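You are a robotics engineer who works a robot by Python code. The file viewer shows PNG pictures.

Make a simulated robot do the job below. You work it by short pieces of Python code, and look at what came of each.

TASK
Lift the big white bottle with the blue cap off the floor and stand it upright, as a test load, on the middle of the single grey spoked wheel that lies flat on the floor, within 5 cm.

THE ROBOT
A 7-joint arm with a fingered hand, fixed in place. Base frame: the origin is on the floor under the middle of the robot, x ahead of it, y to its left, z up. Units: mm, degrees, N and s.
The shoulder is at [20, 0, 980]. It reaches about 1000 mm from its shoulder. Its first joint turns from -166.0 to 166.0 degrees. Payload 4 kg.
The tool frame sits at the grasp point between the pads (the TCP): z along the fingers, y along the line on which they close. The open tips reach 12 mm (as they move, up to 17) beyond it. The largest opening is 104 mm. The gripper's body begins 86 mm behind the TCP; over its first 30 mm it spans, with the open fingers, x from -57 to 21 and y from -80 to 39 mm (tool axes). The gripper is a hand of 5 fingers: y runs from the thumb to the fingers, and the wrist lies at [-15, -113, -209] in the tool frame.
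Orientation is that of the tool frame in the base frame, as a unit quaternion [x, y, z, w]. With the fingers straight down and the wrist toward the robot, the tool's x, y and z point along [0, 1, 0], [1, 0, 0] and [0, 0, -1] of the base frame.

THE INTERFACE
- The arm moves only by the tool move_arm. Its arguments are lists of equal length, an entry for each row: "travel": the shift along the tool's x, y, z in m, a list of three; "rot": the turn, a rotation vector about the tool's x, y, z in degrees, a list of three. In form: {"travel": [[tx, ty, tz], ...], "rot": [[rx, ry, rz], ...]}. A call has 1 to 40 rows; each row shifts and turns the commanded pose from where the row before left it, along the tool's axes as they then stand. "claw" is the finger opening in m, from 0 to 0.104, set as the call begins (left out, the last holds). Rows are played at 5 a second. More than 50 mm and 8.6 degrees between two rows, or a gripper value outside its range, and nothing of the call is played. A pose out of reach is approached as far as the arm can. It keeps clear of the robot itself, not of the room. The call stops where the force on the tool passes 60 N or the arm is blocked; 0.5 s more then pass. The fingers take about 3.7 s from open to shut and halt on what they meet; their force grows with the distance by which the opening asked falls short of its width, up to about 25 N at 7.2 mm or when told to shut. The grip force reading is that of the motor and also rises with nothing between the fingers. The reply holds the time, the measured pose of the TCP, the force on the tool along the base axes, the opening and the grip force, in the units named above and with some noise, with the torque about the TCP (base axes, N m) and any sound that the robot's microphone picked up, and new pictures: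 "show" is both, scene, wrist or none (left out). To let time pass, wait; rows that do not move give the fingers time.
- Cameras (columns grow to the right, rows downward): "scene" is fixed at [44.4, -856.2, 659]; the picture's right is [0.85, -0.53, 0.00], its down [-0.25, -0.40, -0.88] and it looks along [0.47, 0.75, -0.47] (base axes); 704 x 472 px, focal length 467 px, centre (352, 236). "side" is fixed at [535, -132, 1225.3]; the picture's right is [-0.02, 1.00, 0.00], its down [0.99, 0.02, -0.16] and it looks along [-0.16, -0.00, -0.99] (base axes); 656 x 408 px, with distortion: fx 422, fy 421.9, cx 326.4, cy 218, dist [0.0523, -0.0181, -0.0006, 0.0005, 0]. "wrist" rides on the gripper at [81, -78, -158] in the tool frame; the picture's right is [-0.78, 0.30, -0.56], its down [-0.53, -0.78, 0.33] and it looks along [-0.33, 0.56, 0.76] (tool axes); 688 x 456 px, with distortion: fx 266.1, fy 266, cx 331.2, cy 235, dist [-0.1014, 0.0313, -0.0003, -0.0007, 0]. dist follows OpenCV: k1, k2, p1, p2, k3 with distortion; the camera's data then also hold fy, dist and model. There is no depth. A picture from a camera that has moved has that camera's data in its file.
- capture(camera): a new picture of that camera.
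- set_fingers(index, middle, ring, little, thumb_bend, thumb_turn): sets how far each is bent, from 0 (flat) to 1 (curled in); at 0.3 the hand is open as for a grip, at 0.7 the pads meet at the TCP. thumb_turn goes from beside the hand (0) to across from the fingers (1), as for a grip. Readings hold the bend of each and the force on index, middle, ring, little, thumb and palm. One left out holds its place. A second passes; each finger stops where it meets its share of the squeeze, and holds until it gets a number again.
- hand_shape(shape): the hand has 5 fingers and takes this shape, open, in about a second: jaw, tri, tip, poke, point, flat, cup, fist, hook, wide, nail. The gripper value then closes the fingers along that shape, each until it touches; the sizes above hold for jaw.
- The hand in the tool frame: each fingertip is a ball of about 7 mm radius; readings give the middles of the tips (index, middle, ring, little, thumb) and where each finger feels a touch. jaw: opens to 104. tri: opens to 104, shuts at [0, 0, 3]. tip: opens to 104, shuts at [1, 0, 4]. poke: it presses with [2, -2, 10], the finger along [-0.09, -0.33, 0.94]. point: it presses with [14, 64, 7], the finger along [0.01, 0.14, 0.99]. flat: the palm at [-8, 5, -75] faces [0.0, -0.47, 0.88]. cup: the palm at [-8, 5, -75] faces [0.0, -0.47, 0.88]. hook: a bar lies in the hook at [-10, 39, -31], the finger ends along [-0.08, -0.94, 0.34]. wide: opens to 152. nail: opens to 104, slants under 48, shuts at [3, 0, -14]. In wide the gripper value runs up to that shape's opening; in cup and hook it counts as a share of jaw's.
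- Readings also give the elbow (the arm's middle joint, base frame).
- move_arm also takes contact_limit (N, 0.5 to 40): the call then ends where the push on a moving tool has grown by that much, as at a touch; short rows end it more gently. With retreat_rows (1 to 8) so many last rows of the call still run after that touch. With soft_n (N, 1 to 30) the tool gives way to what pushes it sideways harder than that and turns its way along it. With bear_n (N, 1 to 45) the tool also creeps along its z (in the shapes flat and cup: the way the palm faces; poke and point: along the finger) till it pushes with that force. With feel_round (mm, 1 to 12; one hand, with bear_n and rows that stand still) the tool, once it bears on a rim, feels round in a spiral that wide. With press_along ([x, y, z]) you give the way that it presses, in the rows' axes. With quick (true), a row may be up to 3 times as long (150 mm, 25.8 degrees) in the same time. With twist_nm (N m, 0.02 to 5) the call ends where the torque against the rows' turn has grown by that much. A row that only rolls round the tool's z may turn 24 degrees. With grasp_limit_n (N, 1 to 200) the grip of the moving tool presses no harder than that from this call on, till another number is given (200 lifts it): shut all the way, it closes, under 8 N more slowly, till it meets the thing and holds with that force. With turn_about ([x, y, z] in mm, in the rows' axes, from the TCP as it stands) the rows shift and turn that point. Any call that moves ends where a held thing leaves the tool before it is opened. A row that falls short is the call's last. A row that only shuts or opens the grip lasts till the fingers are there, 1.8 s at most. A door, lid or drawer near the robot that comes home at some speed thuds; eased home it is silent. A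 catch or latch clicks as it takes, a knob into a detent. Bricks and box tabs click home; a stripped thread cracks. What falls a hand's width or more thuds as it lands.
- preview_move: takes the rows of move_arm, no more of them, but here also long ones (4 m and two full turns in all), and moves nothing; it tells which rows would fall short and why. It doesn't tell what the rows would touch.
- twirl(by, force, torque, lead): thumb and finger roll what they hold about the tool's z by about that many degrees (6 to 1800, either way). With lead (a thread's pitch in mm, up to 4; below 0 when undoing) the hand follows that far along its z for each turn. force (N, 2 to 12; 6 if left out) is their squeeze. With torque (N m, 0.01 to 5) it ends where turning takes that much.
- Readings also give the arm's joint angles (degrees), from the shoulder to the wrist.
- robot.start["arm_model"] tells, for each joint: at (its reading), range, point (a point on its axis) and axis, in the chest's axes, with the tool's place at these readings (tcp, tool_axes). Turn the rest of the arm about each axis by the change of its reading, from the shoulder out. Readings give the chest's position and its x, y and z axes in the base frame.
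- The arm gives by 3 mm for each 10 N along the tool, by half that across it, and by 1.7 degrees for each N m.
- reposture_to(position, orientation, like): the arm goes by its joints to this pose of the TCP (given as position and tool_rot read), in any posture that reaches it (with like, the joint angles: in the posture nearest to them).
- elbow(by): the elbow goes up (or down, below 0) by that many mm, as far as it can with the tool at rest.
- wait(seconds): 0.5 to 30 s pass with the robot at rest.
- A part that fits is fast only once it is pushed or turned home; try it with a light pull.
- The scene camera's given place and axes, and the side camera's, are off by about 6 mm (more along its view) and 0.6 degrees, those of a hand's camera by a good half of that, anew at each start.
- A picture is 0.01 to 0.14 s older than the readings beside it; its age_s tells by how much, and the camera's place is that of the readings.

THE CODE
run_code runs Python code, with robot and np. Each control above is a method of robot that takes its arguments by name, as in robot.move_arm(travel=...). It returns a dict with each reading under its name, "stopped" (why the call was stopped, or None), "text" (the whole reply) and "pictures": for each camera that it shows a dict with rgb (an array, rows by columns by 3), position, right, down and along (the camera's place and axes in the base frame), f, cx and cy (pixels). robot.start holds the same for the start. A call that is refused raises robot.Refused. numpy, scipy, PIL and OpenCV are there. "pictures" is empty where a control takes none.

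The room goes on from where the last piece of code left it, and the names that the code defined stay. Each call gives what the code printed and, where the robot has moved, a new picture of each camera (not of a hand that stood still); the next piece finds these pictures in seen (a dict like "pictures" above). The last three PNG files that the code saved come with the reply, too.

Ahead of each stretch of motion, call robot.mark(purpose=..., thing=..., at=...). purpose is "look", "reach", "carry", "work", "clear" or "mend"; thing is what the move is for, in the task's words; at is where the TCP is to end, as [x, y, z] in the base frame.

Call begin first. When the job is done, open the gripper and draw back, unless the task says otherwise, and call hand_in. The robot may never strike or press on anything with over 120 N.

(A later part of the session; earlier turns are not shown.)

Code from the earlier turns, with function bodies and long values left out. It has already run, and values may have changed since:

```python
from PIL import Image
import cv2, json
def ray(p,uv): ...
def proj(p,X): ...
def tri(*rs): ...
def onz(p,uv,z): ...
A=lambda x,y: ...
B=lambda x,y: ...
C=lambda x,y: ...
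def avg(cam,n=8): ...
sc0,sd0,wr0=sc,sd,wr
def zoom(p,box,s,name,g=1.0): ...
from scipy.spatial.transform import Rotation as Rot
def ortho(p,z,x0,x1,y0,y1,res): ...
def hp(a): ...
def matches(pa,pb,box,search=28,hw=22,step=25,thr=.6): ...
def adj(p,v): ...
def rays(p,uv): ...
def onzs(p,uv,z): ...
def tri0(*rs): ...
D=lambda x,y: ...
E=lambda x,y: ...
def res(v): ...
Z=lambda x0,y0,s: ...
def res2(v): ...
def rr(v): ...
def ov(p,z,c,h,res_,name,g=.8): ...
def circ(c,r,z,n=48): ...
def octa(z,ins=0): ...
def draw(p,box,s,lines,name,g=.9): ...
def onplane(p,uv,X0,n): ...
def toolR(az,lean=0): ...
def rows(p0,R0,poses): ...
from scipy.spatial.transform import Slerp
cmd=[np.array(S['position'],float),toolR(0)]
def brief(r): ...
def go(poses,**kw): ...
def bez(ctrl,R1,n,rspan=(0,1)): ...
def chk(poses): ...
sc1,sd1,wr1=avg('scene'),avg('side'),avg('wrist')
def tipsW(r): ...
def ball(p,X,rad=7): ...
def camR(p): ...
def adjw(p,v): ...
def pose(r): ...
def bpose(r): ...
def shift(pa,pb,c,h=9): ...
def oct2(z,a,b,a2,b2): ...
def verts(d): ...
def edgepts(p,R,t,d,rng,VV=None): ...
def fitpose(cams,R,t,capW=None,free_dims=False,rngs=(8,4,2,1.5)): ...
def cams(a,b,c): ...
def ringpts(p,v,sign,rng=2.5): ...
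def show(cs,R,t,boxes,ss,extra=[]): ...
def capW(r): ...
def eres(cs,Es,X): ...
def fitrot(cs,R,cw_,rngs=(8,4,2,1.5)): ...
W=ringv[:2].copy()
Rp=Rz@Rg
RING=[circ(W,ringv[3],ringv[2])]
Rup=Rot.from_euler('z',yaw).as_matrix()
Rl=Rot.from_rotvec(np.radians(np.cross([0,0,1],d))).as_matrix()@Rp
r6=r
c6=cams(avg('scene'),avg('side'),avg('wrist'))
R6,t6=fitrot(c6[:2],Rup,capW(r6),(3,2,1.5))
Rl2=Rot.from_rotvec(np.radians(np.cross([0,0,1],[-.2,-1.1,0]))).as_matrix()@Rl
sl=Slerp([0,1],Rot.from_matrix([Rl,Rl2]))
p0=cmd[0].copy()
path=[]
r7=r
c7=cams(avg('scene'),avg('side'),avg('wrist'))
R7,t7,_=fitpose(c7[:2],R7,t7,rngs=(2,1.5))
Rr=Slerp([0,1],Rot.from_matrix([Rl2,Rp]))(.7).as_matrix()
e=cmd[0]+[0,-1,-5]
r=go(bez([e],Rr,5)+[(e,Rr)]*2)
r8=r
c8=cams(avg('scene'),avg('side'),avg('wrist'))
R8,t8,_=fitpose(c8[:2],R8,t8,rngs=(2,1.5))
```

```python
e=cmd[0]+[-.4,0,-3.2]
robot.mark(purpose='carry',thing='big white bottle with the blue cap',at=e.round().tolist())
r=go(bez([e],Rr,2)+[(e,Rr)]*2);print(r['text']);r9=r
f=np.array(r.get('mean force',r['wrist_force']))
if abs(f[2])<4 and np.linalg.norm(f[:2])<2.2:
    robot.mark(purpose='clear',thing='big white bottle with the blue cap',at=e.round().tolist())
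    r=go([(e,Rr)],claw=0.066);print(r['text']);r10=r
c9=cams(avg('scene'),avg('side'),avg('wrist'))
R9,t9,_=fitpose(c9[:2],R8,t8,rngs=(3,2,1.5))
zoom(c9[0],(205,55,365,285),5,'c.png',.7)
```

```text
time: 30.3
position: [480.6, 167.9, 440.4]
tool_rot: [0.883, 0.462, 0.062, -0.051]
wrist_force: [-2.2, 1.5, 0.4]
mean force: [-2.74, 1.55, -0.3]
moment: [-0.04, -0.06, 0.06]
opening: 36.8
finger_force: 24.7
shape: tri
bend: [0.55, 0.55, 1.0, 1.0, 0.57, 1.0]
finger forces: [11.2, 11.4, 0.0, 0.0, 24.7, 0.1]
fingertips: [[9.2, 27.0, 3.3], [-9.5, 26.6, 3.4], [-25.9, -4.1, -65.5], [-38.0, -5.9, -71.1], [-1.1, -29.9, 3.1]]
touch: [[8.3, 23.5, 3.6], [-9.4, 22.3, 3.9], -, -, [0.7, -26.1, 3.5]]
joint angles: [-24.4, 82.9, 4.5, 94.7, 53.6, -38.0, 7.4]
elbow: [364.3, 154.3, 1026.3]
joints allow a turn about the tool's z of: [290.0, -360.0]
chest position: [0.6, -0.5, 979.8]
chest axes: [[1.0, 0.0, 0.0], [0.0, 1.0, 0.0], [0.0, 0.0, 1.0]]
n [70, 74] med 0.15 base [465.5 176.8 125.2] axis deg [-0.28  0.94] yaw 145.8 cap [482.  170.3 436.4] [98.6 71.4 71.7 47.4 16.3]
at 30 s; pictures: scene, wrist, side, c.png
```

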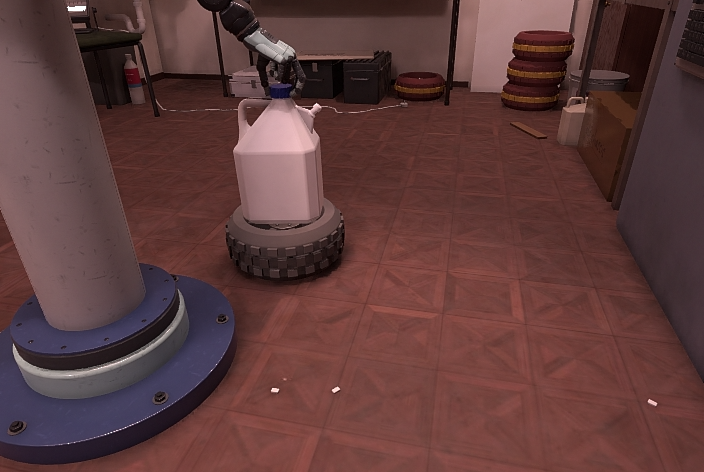

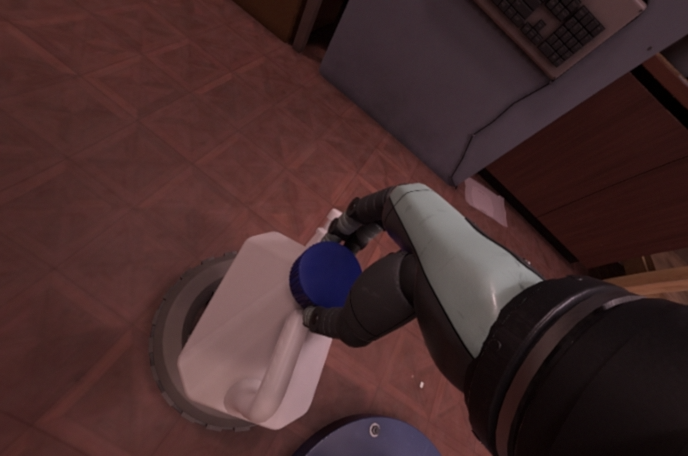

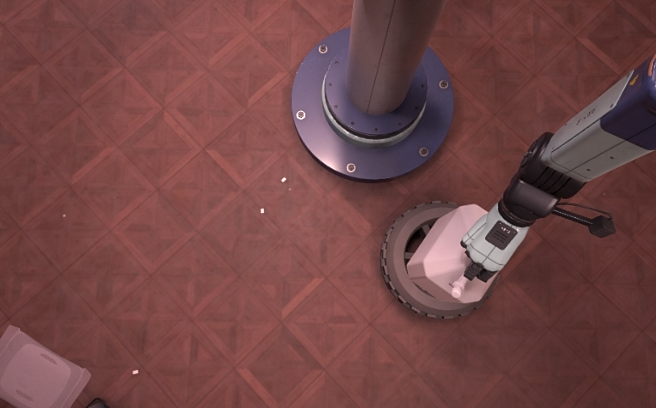

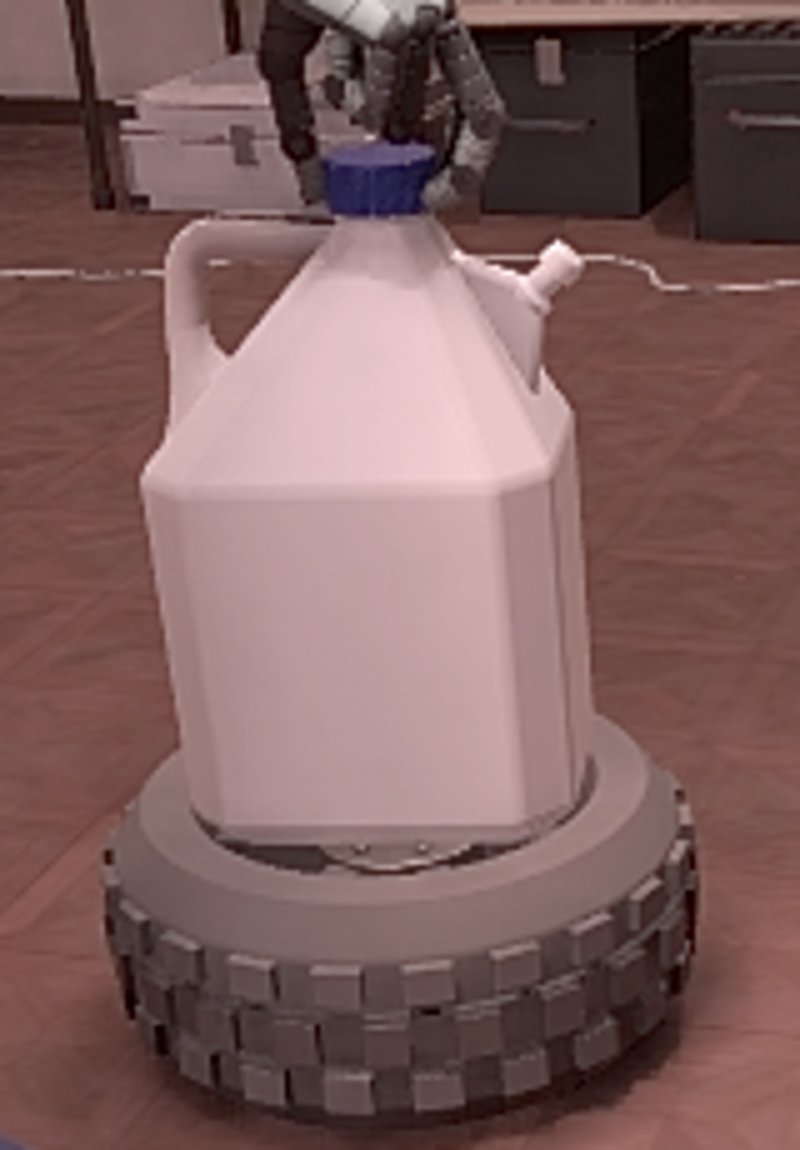

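```python
robot.mark(purpose='clear',thing='big white bottle with the blue cap',at=e.round().tolist())
r=go([(e,Rr)],claw=0.068);print(r['text']);r10=r
c10=cams(avg('scene'),avg('side'),avg('wrist'))
R10,t10,_=fitpose(c10[:2],R9,t9,rngs=(3,2,1.5))
zoom(c10[0],(205,55,365,285),5,'c.png',.7)
```

```text
time: 33.1
position: [478.4, 166.6, 441.6]
tool_rot: [0.883, 0.462, 0.054, -0.058]
wrist_force: [0.4, 0.6, -0.4]
mean force: [-0.05, 0.03, -4.0]
moment: [0.0, -0.03, 0.0]
opening: 67.1
finger_force: 0.0
shape: tri
bend: [0.44, 0.44, 0.95, 0.96, 0.45, 0.99]
finger forces: [0.0, 0.0, 0.0, 0.0, 0.0, 0.1]
fingertips: [[8.3, 40.8, 4.2], [-9.3, 40.5, 4.7], [-24.4, -6.6, -55.4], [-36.2, -8.1, -61.6], [-0.5, -42.5, 2.4]]
joint angles: [-23.9, 82.3, 4.5, 95.0, 53.7, -36.7, 6.8]
elbow: [364.3, 155.2, 1031.3]
joints allow a turn about the tool's z of: [290.0, -360.0]
chest position: [0.6, -0.5, 979.8]
chest axes: [[1.0, 0.0, 0.0], [0.0, 1.0, 0.0], [0.0, 0.0, 1.0]]
n [70, 75] med 0.15 base [465.6 176.8 125.4] axis deg [-0.45  0.84] yaw 145.8 cap [481.1 169.7 436.6] [98.6 71.4 71.7 47.4 16.3]
at 33 s; pictures: scene, wrist, side, c.png
```

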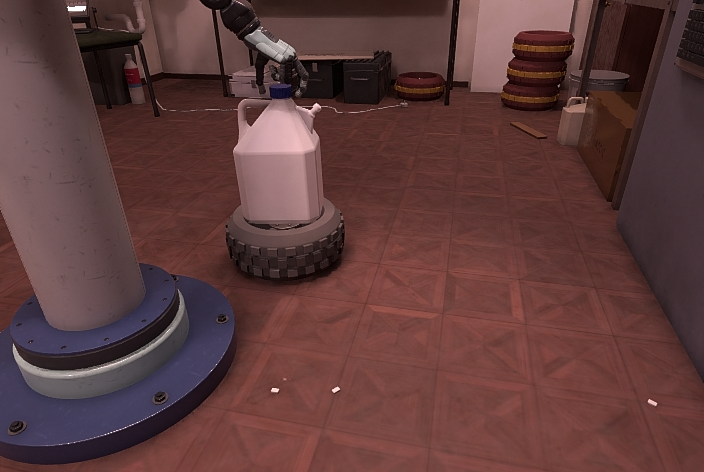

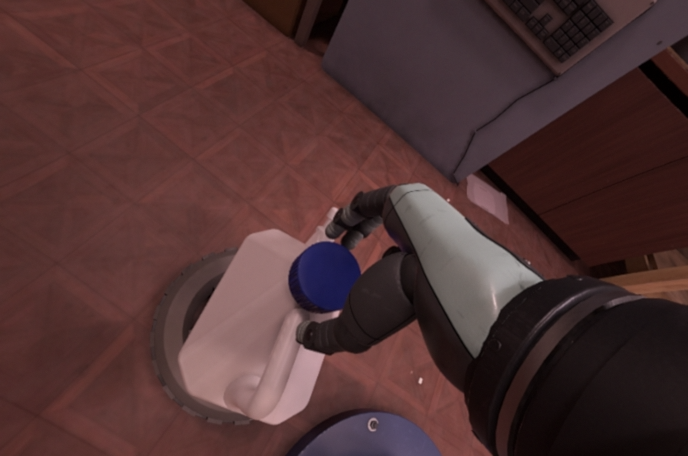

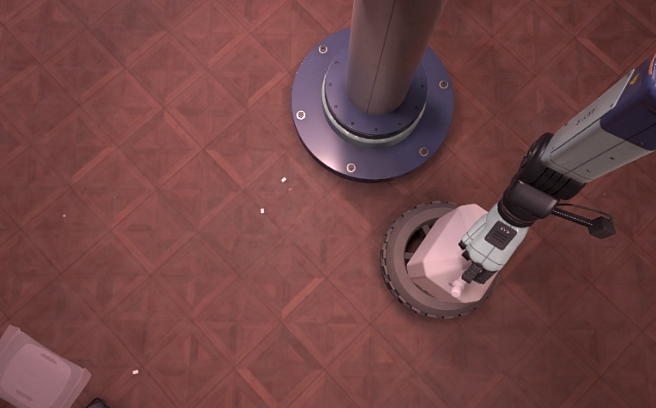

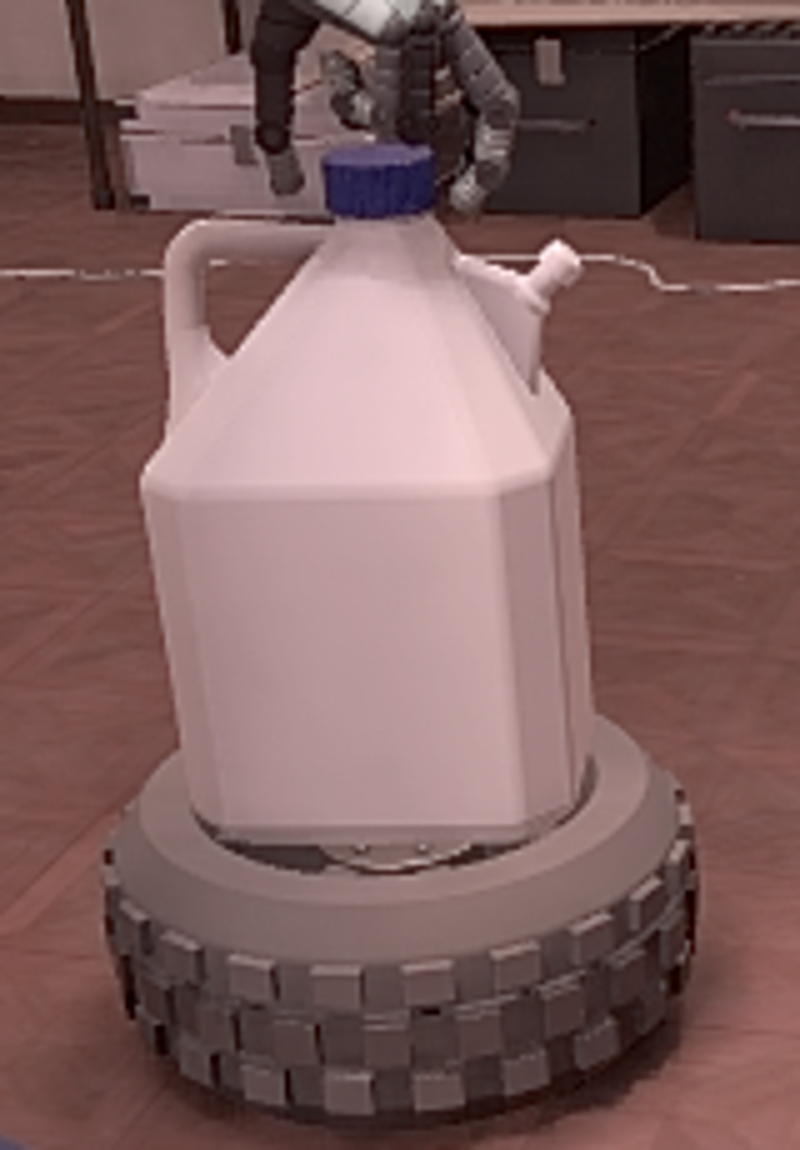

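```python
end=cmd[0]+[-25,0,140]
robot.mark(purpose='clear',thing='big white bottle with the blue cap',at=end.round().tolist())
path=bez([cmd[0]+[0,0,80],end],Rr,7)
t=chk(path)
if 'every row is in reach' in t:
    r=go(path,claw=0.104);brief(r)
    robot.wait(seconds=1.5)
c11=cams(avg('scene'),avg('side'),avg('wrist'))
R11,t11,_=fitpose(c11[:2],R10,t10,rngs=(3,2,1.5))
print('offset from wheel middle',np.linalg.norm(t11[:2]-W).round(1),'tilt',np.degrees(np.arccos(R11[2,2])).round(1))
print('wheel shift px',shift(sc0,c11[0],(272,258)),shift(sc0,c11[0],(325,250)))
zoom(c11[0],(205,0,365,285),4,'c.png',.7)
```

```text
7 max step 25.568930556944615 2.8417726882929783e-15
every row is in reach
fingertips at the last pose, as now bent (base frame): [[494.0, 151.0, 569.0], [484.0, 136.0, 566.0], [432.0, 142.0, 623.0], [424.0, 133.0, 629.0], [421.0, 191.0, 571.0]]
stopped None
time 35.0
position [455.7, 167.0, 573.8]
tool_rot [0.884, 0.461, 0.063, -0.044]
wrist_force [-0.2, -0.5, -0.2]
moment [0.01, 0.02, 0.01]
opening 101.7
finger_force 0.1
finger forces [0.1, 0.1, 0.1, 0.0, 0.1, 0.0]
fingertips [[9.1, 58.5, 3.2], [-9.3, 59.0, 3.8], [-24.4, -6.6, -55.4], [-36.2, -8.1, -61.6], [-0.2, -58.7, 1.8]]
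joint angles [-26.5, 62.1, 4.7, 112.5, 60.9, -37.1, 3.3]
n [70, 63] med 0.14 base [465.6 176.9 125.5] axis deg [-0.46  0.66] yaw 146.0 cap [481.1 168.9 436.8] [98.6 71.4 71.7 47.4 16.3]
offset from wheel middle 1.8 tilt 0.8
wheel shift px [0.01 0.31] [-5.84 14.58]
at 37 s; pictures: scene, wrist, side, c.png
```

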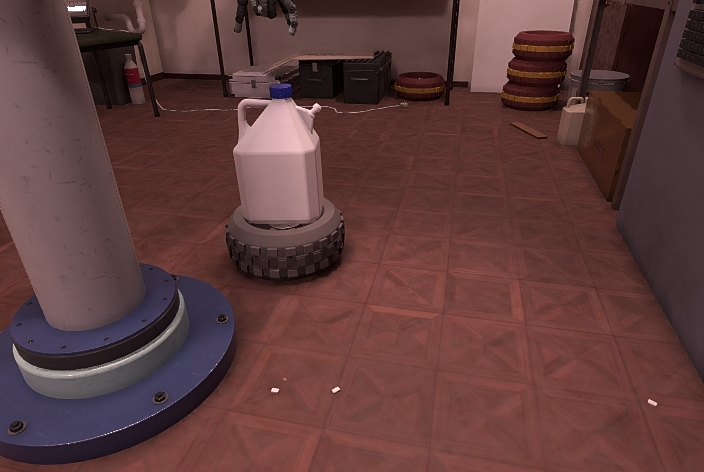

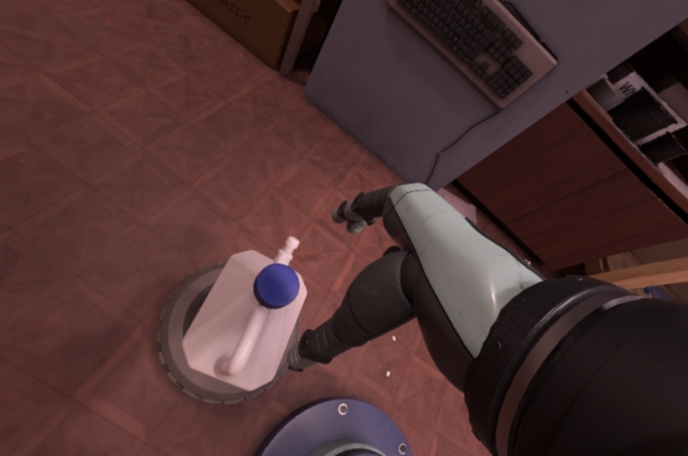

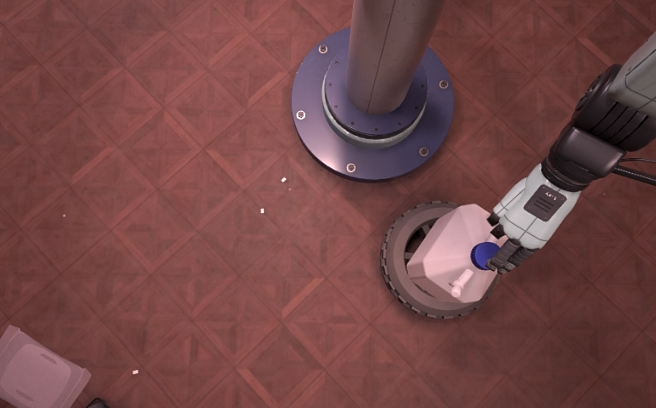

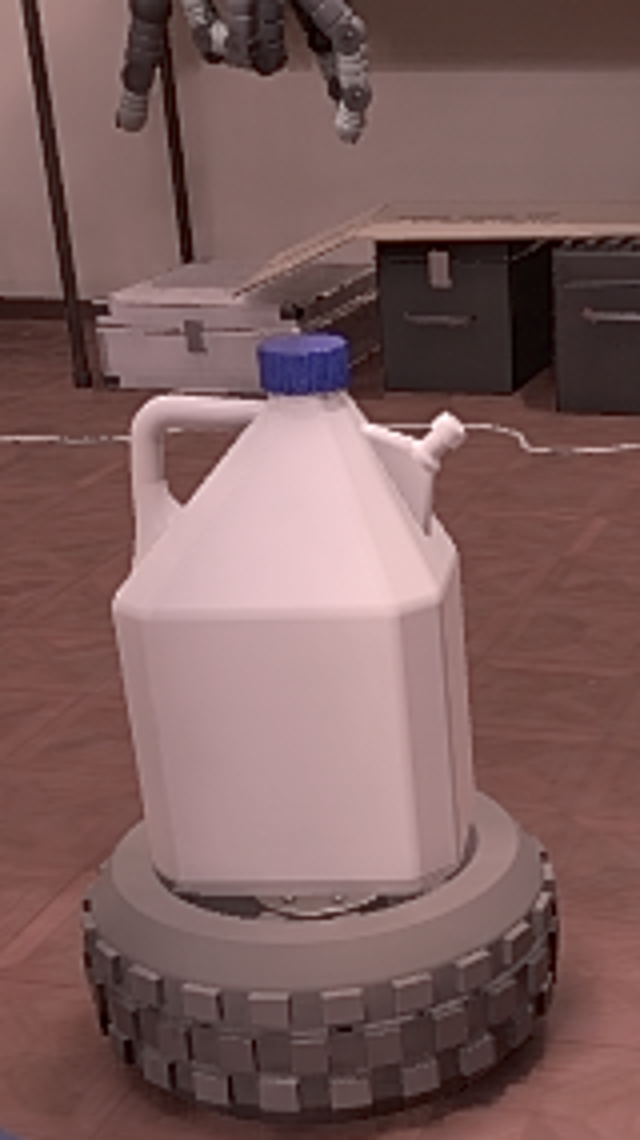

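```python
for nm,a,b,(x0,y0,x1,y1) in(('scene',sc0,c11[0],(232,238,340,276)),('side',sd1,c11[1],(382,215,404,300))):
    T=hp(a['rgb'])[y0:y1,x0:x1];Wd=hp(b['rgb'])[y0-16:y1+16,x0-16:x1+16]
    m=cv2.matchTemplate(Wd,T,cv2.TM_CCOEFF_NORMED);print(nm,np.array(np.unravel_index(m.argmax(),m.shape))-16,m.max().round(2))
im=np.concatenate([sc0['rgb'][180:290,215:355],c11[0]['rgb'][180:290,215:355]],1)
Image.fromarray((255*(im/255.)**.7).astype(np.uint8)).resize((1120,440),Image.BICUBIC).save('a.png')
```

```text
scene [0 0] 0.91
side [0 0] 0.97
at 37 s; pictures: a.png
```

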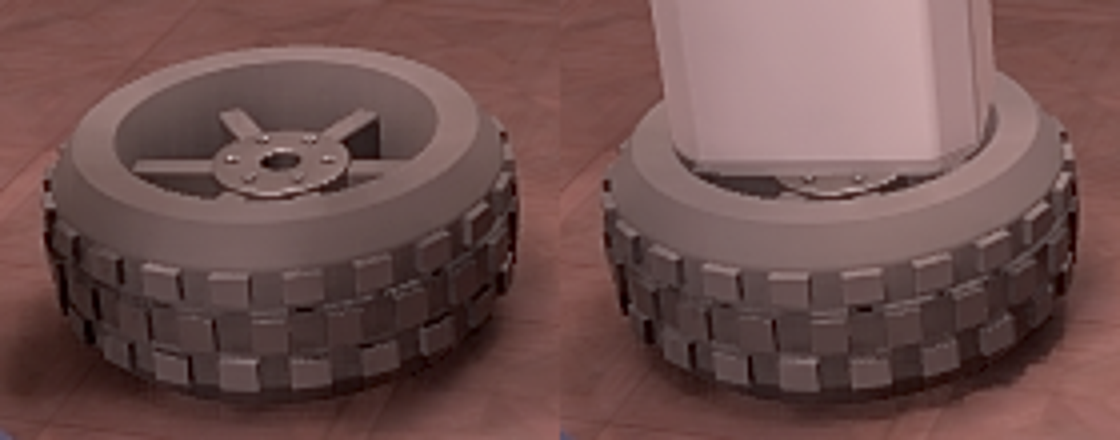

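Request:
hand_in()

```text
Handed in.
```

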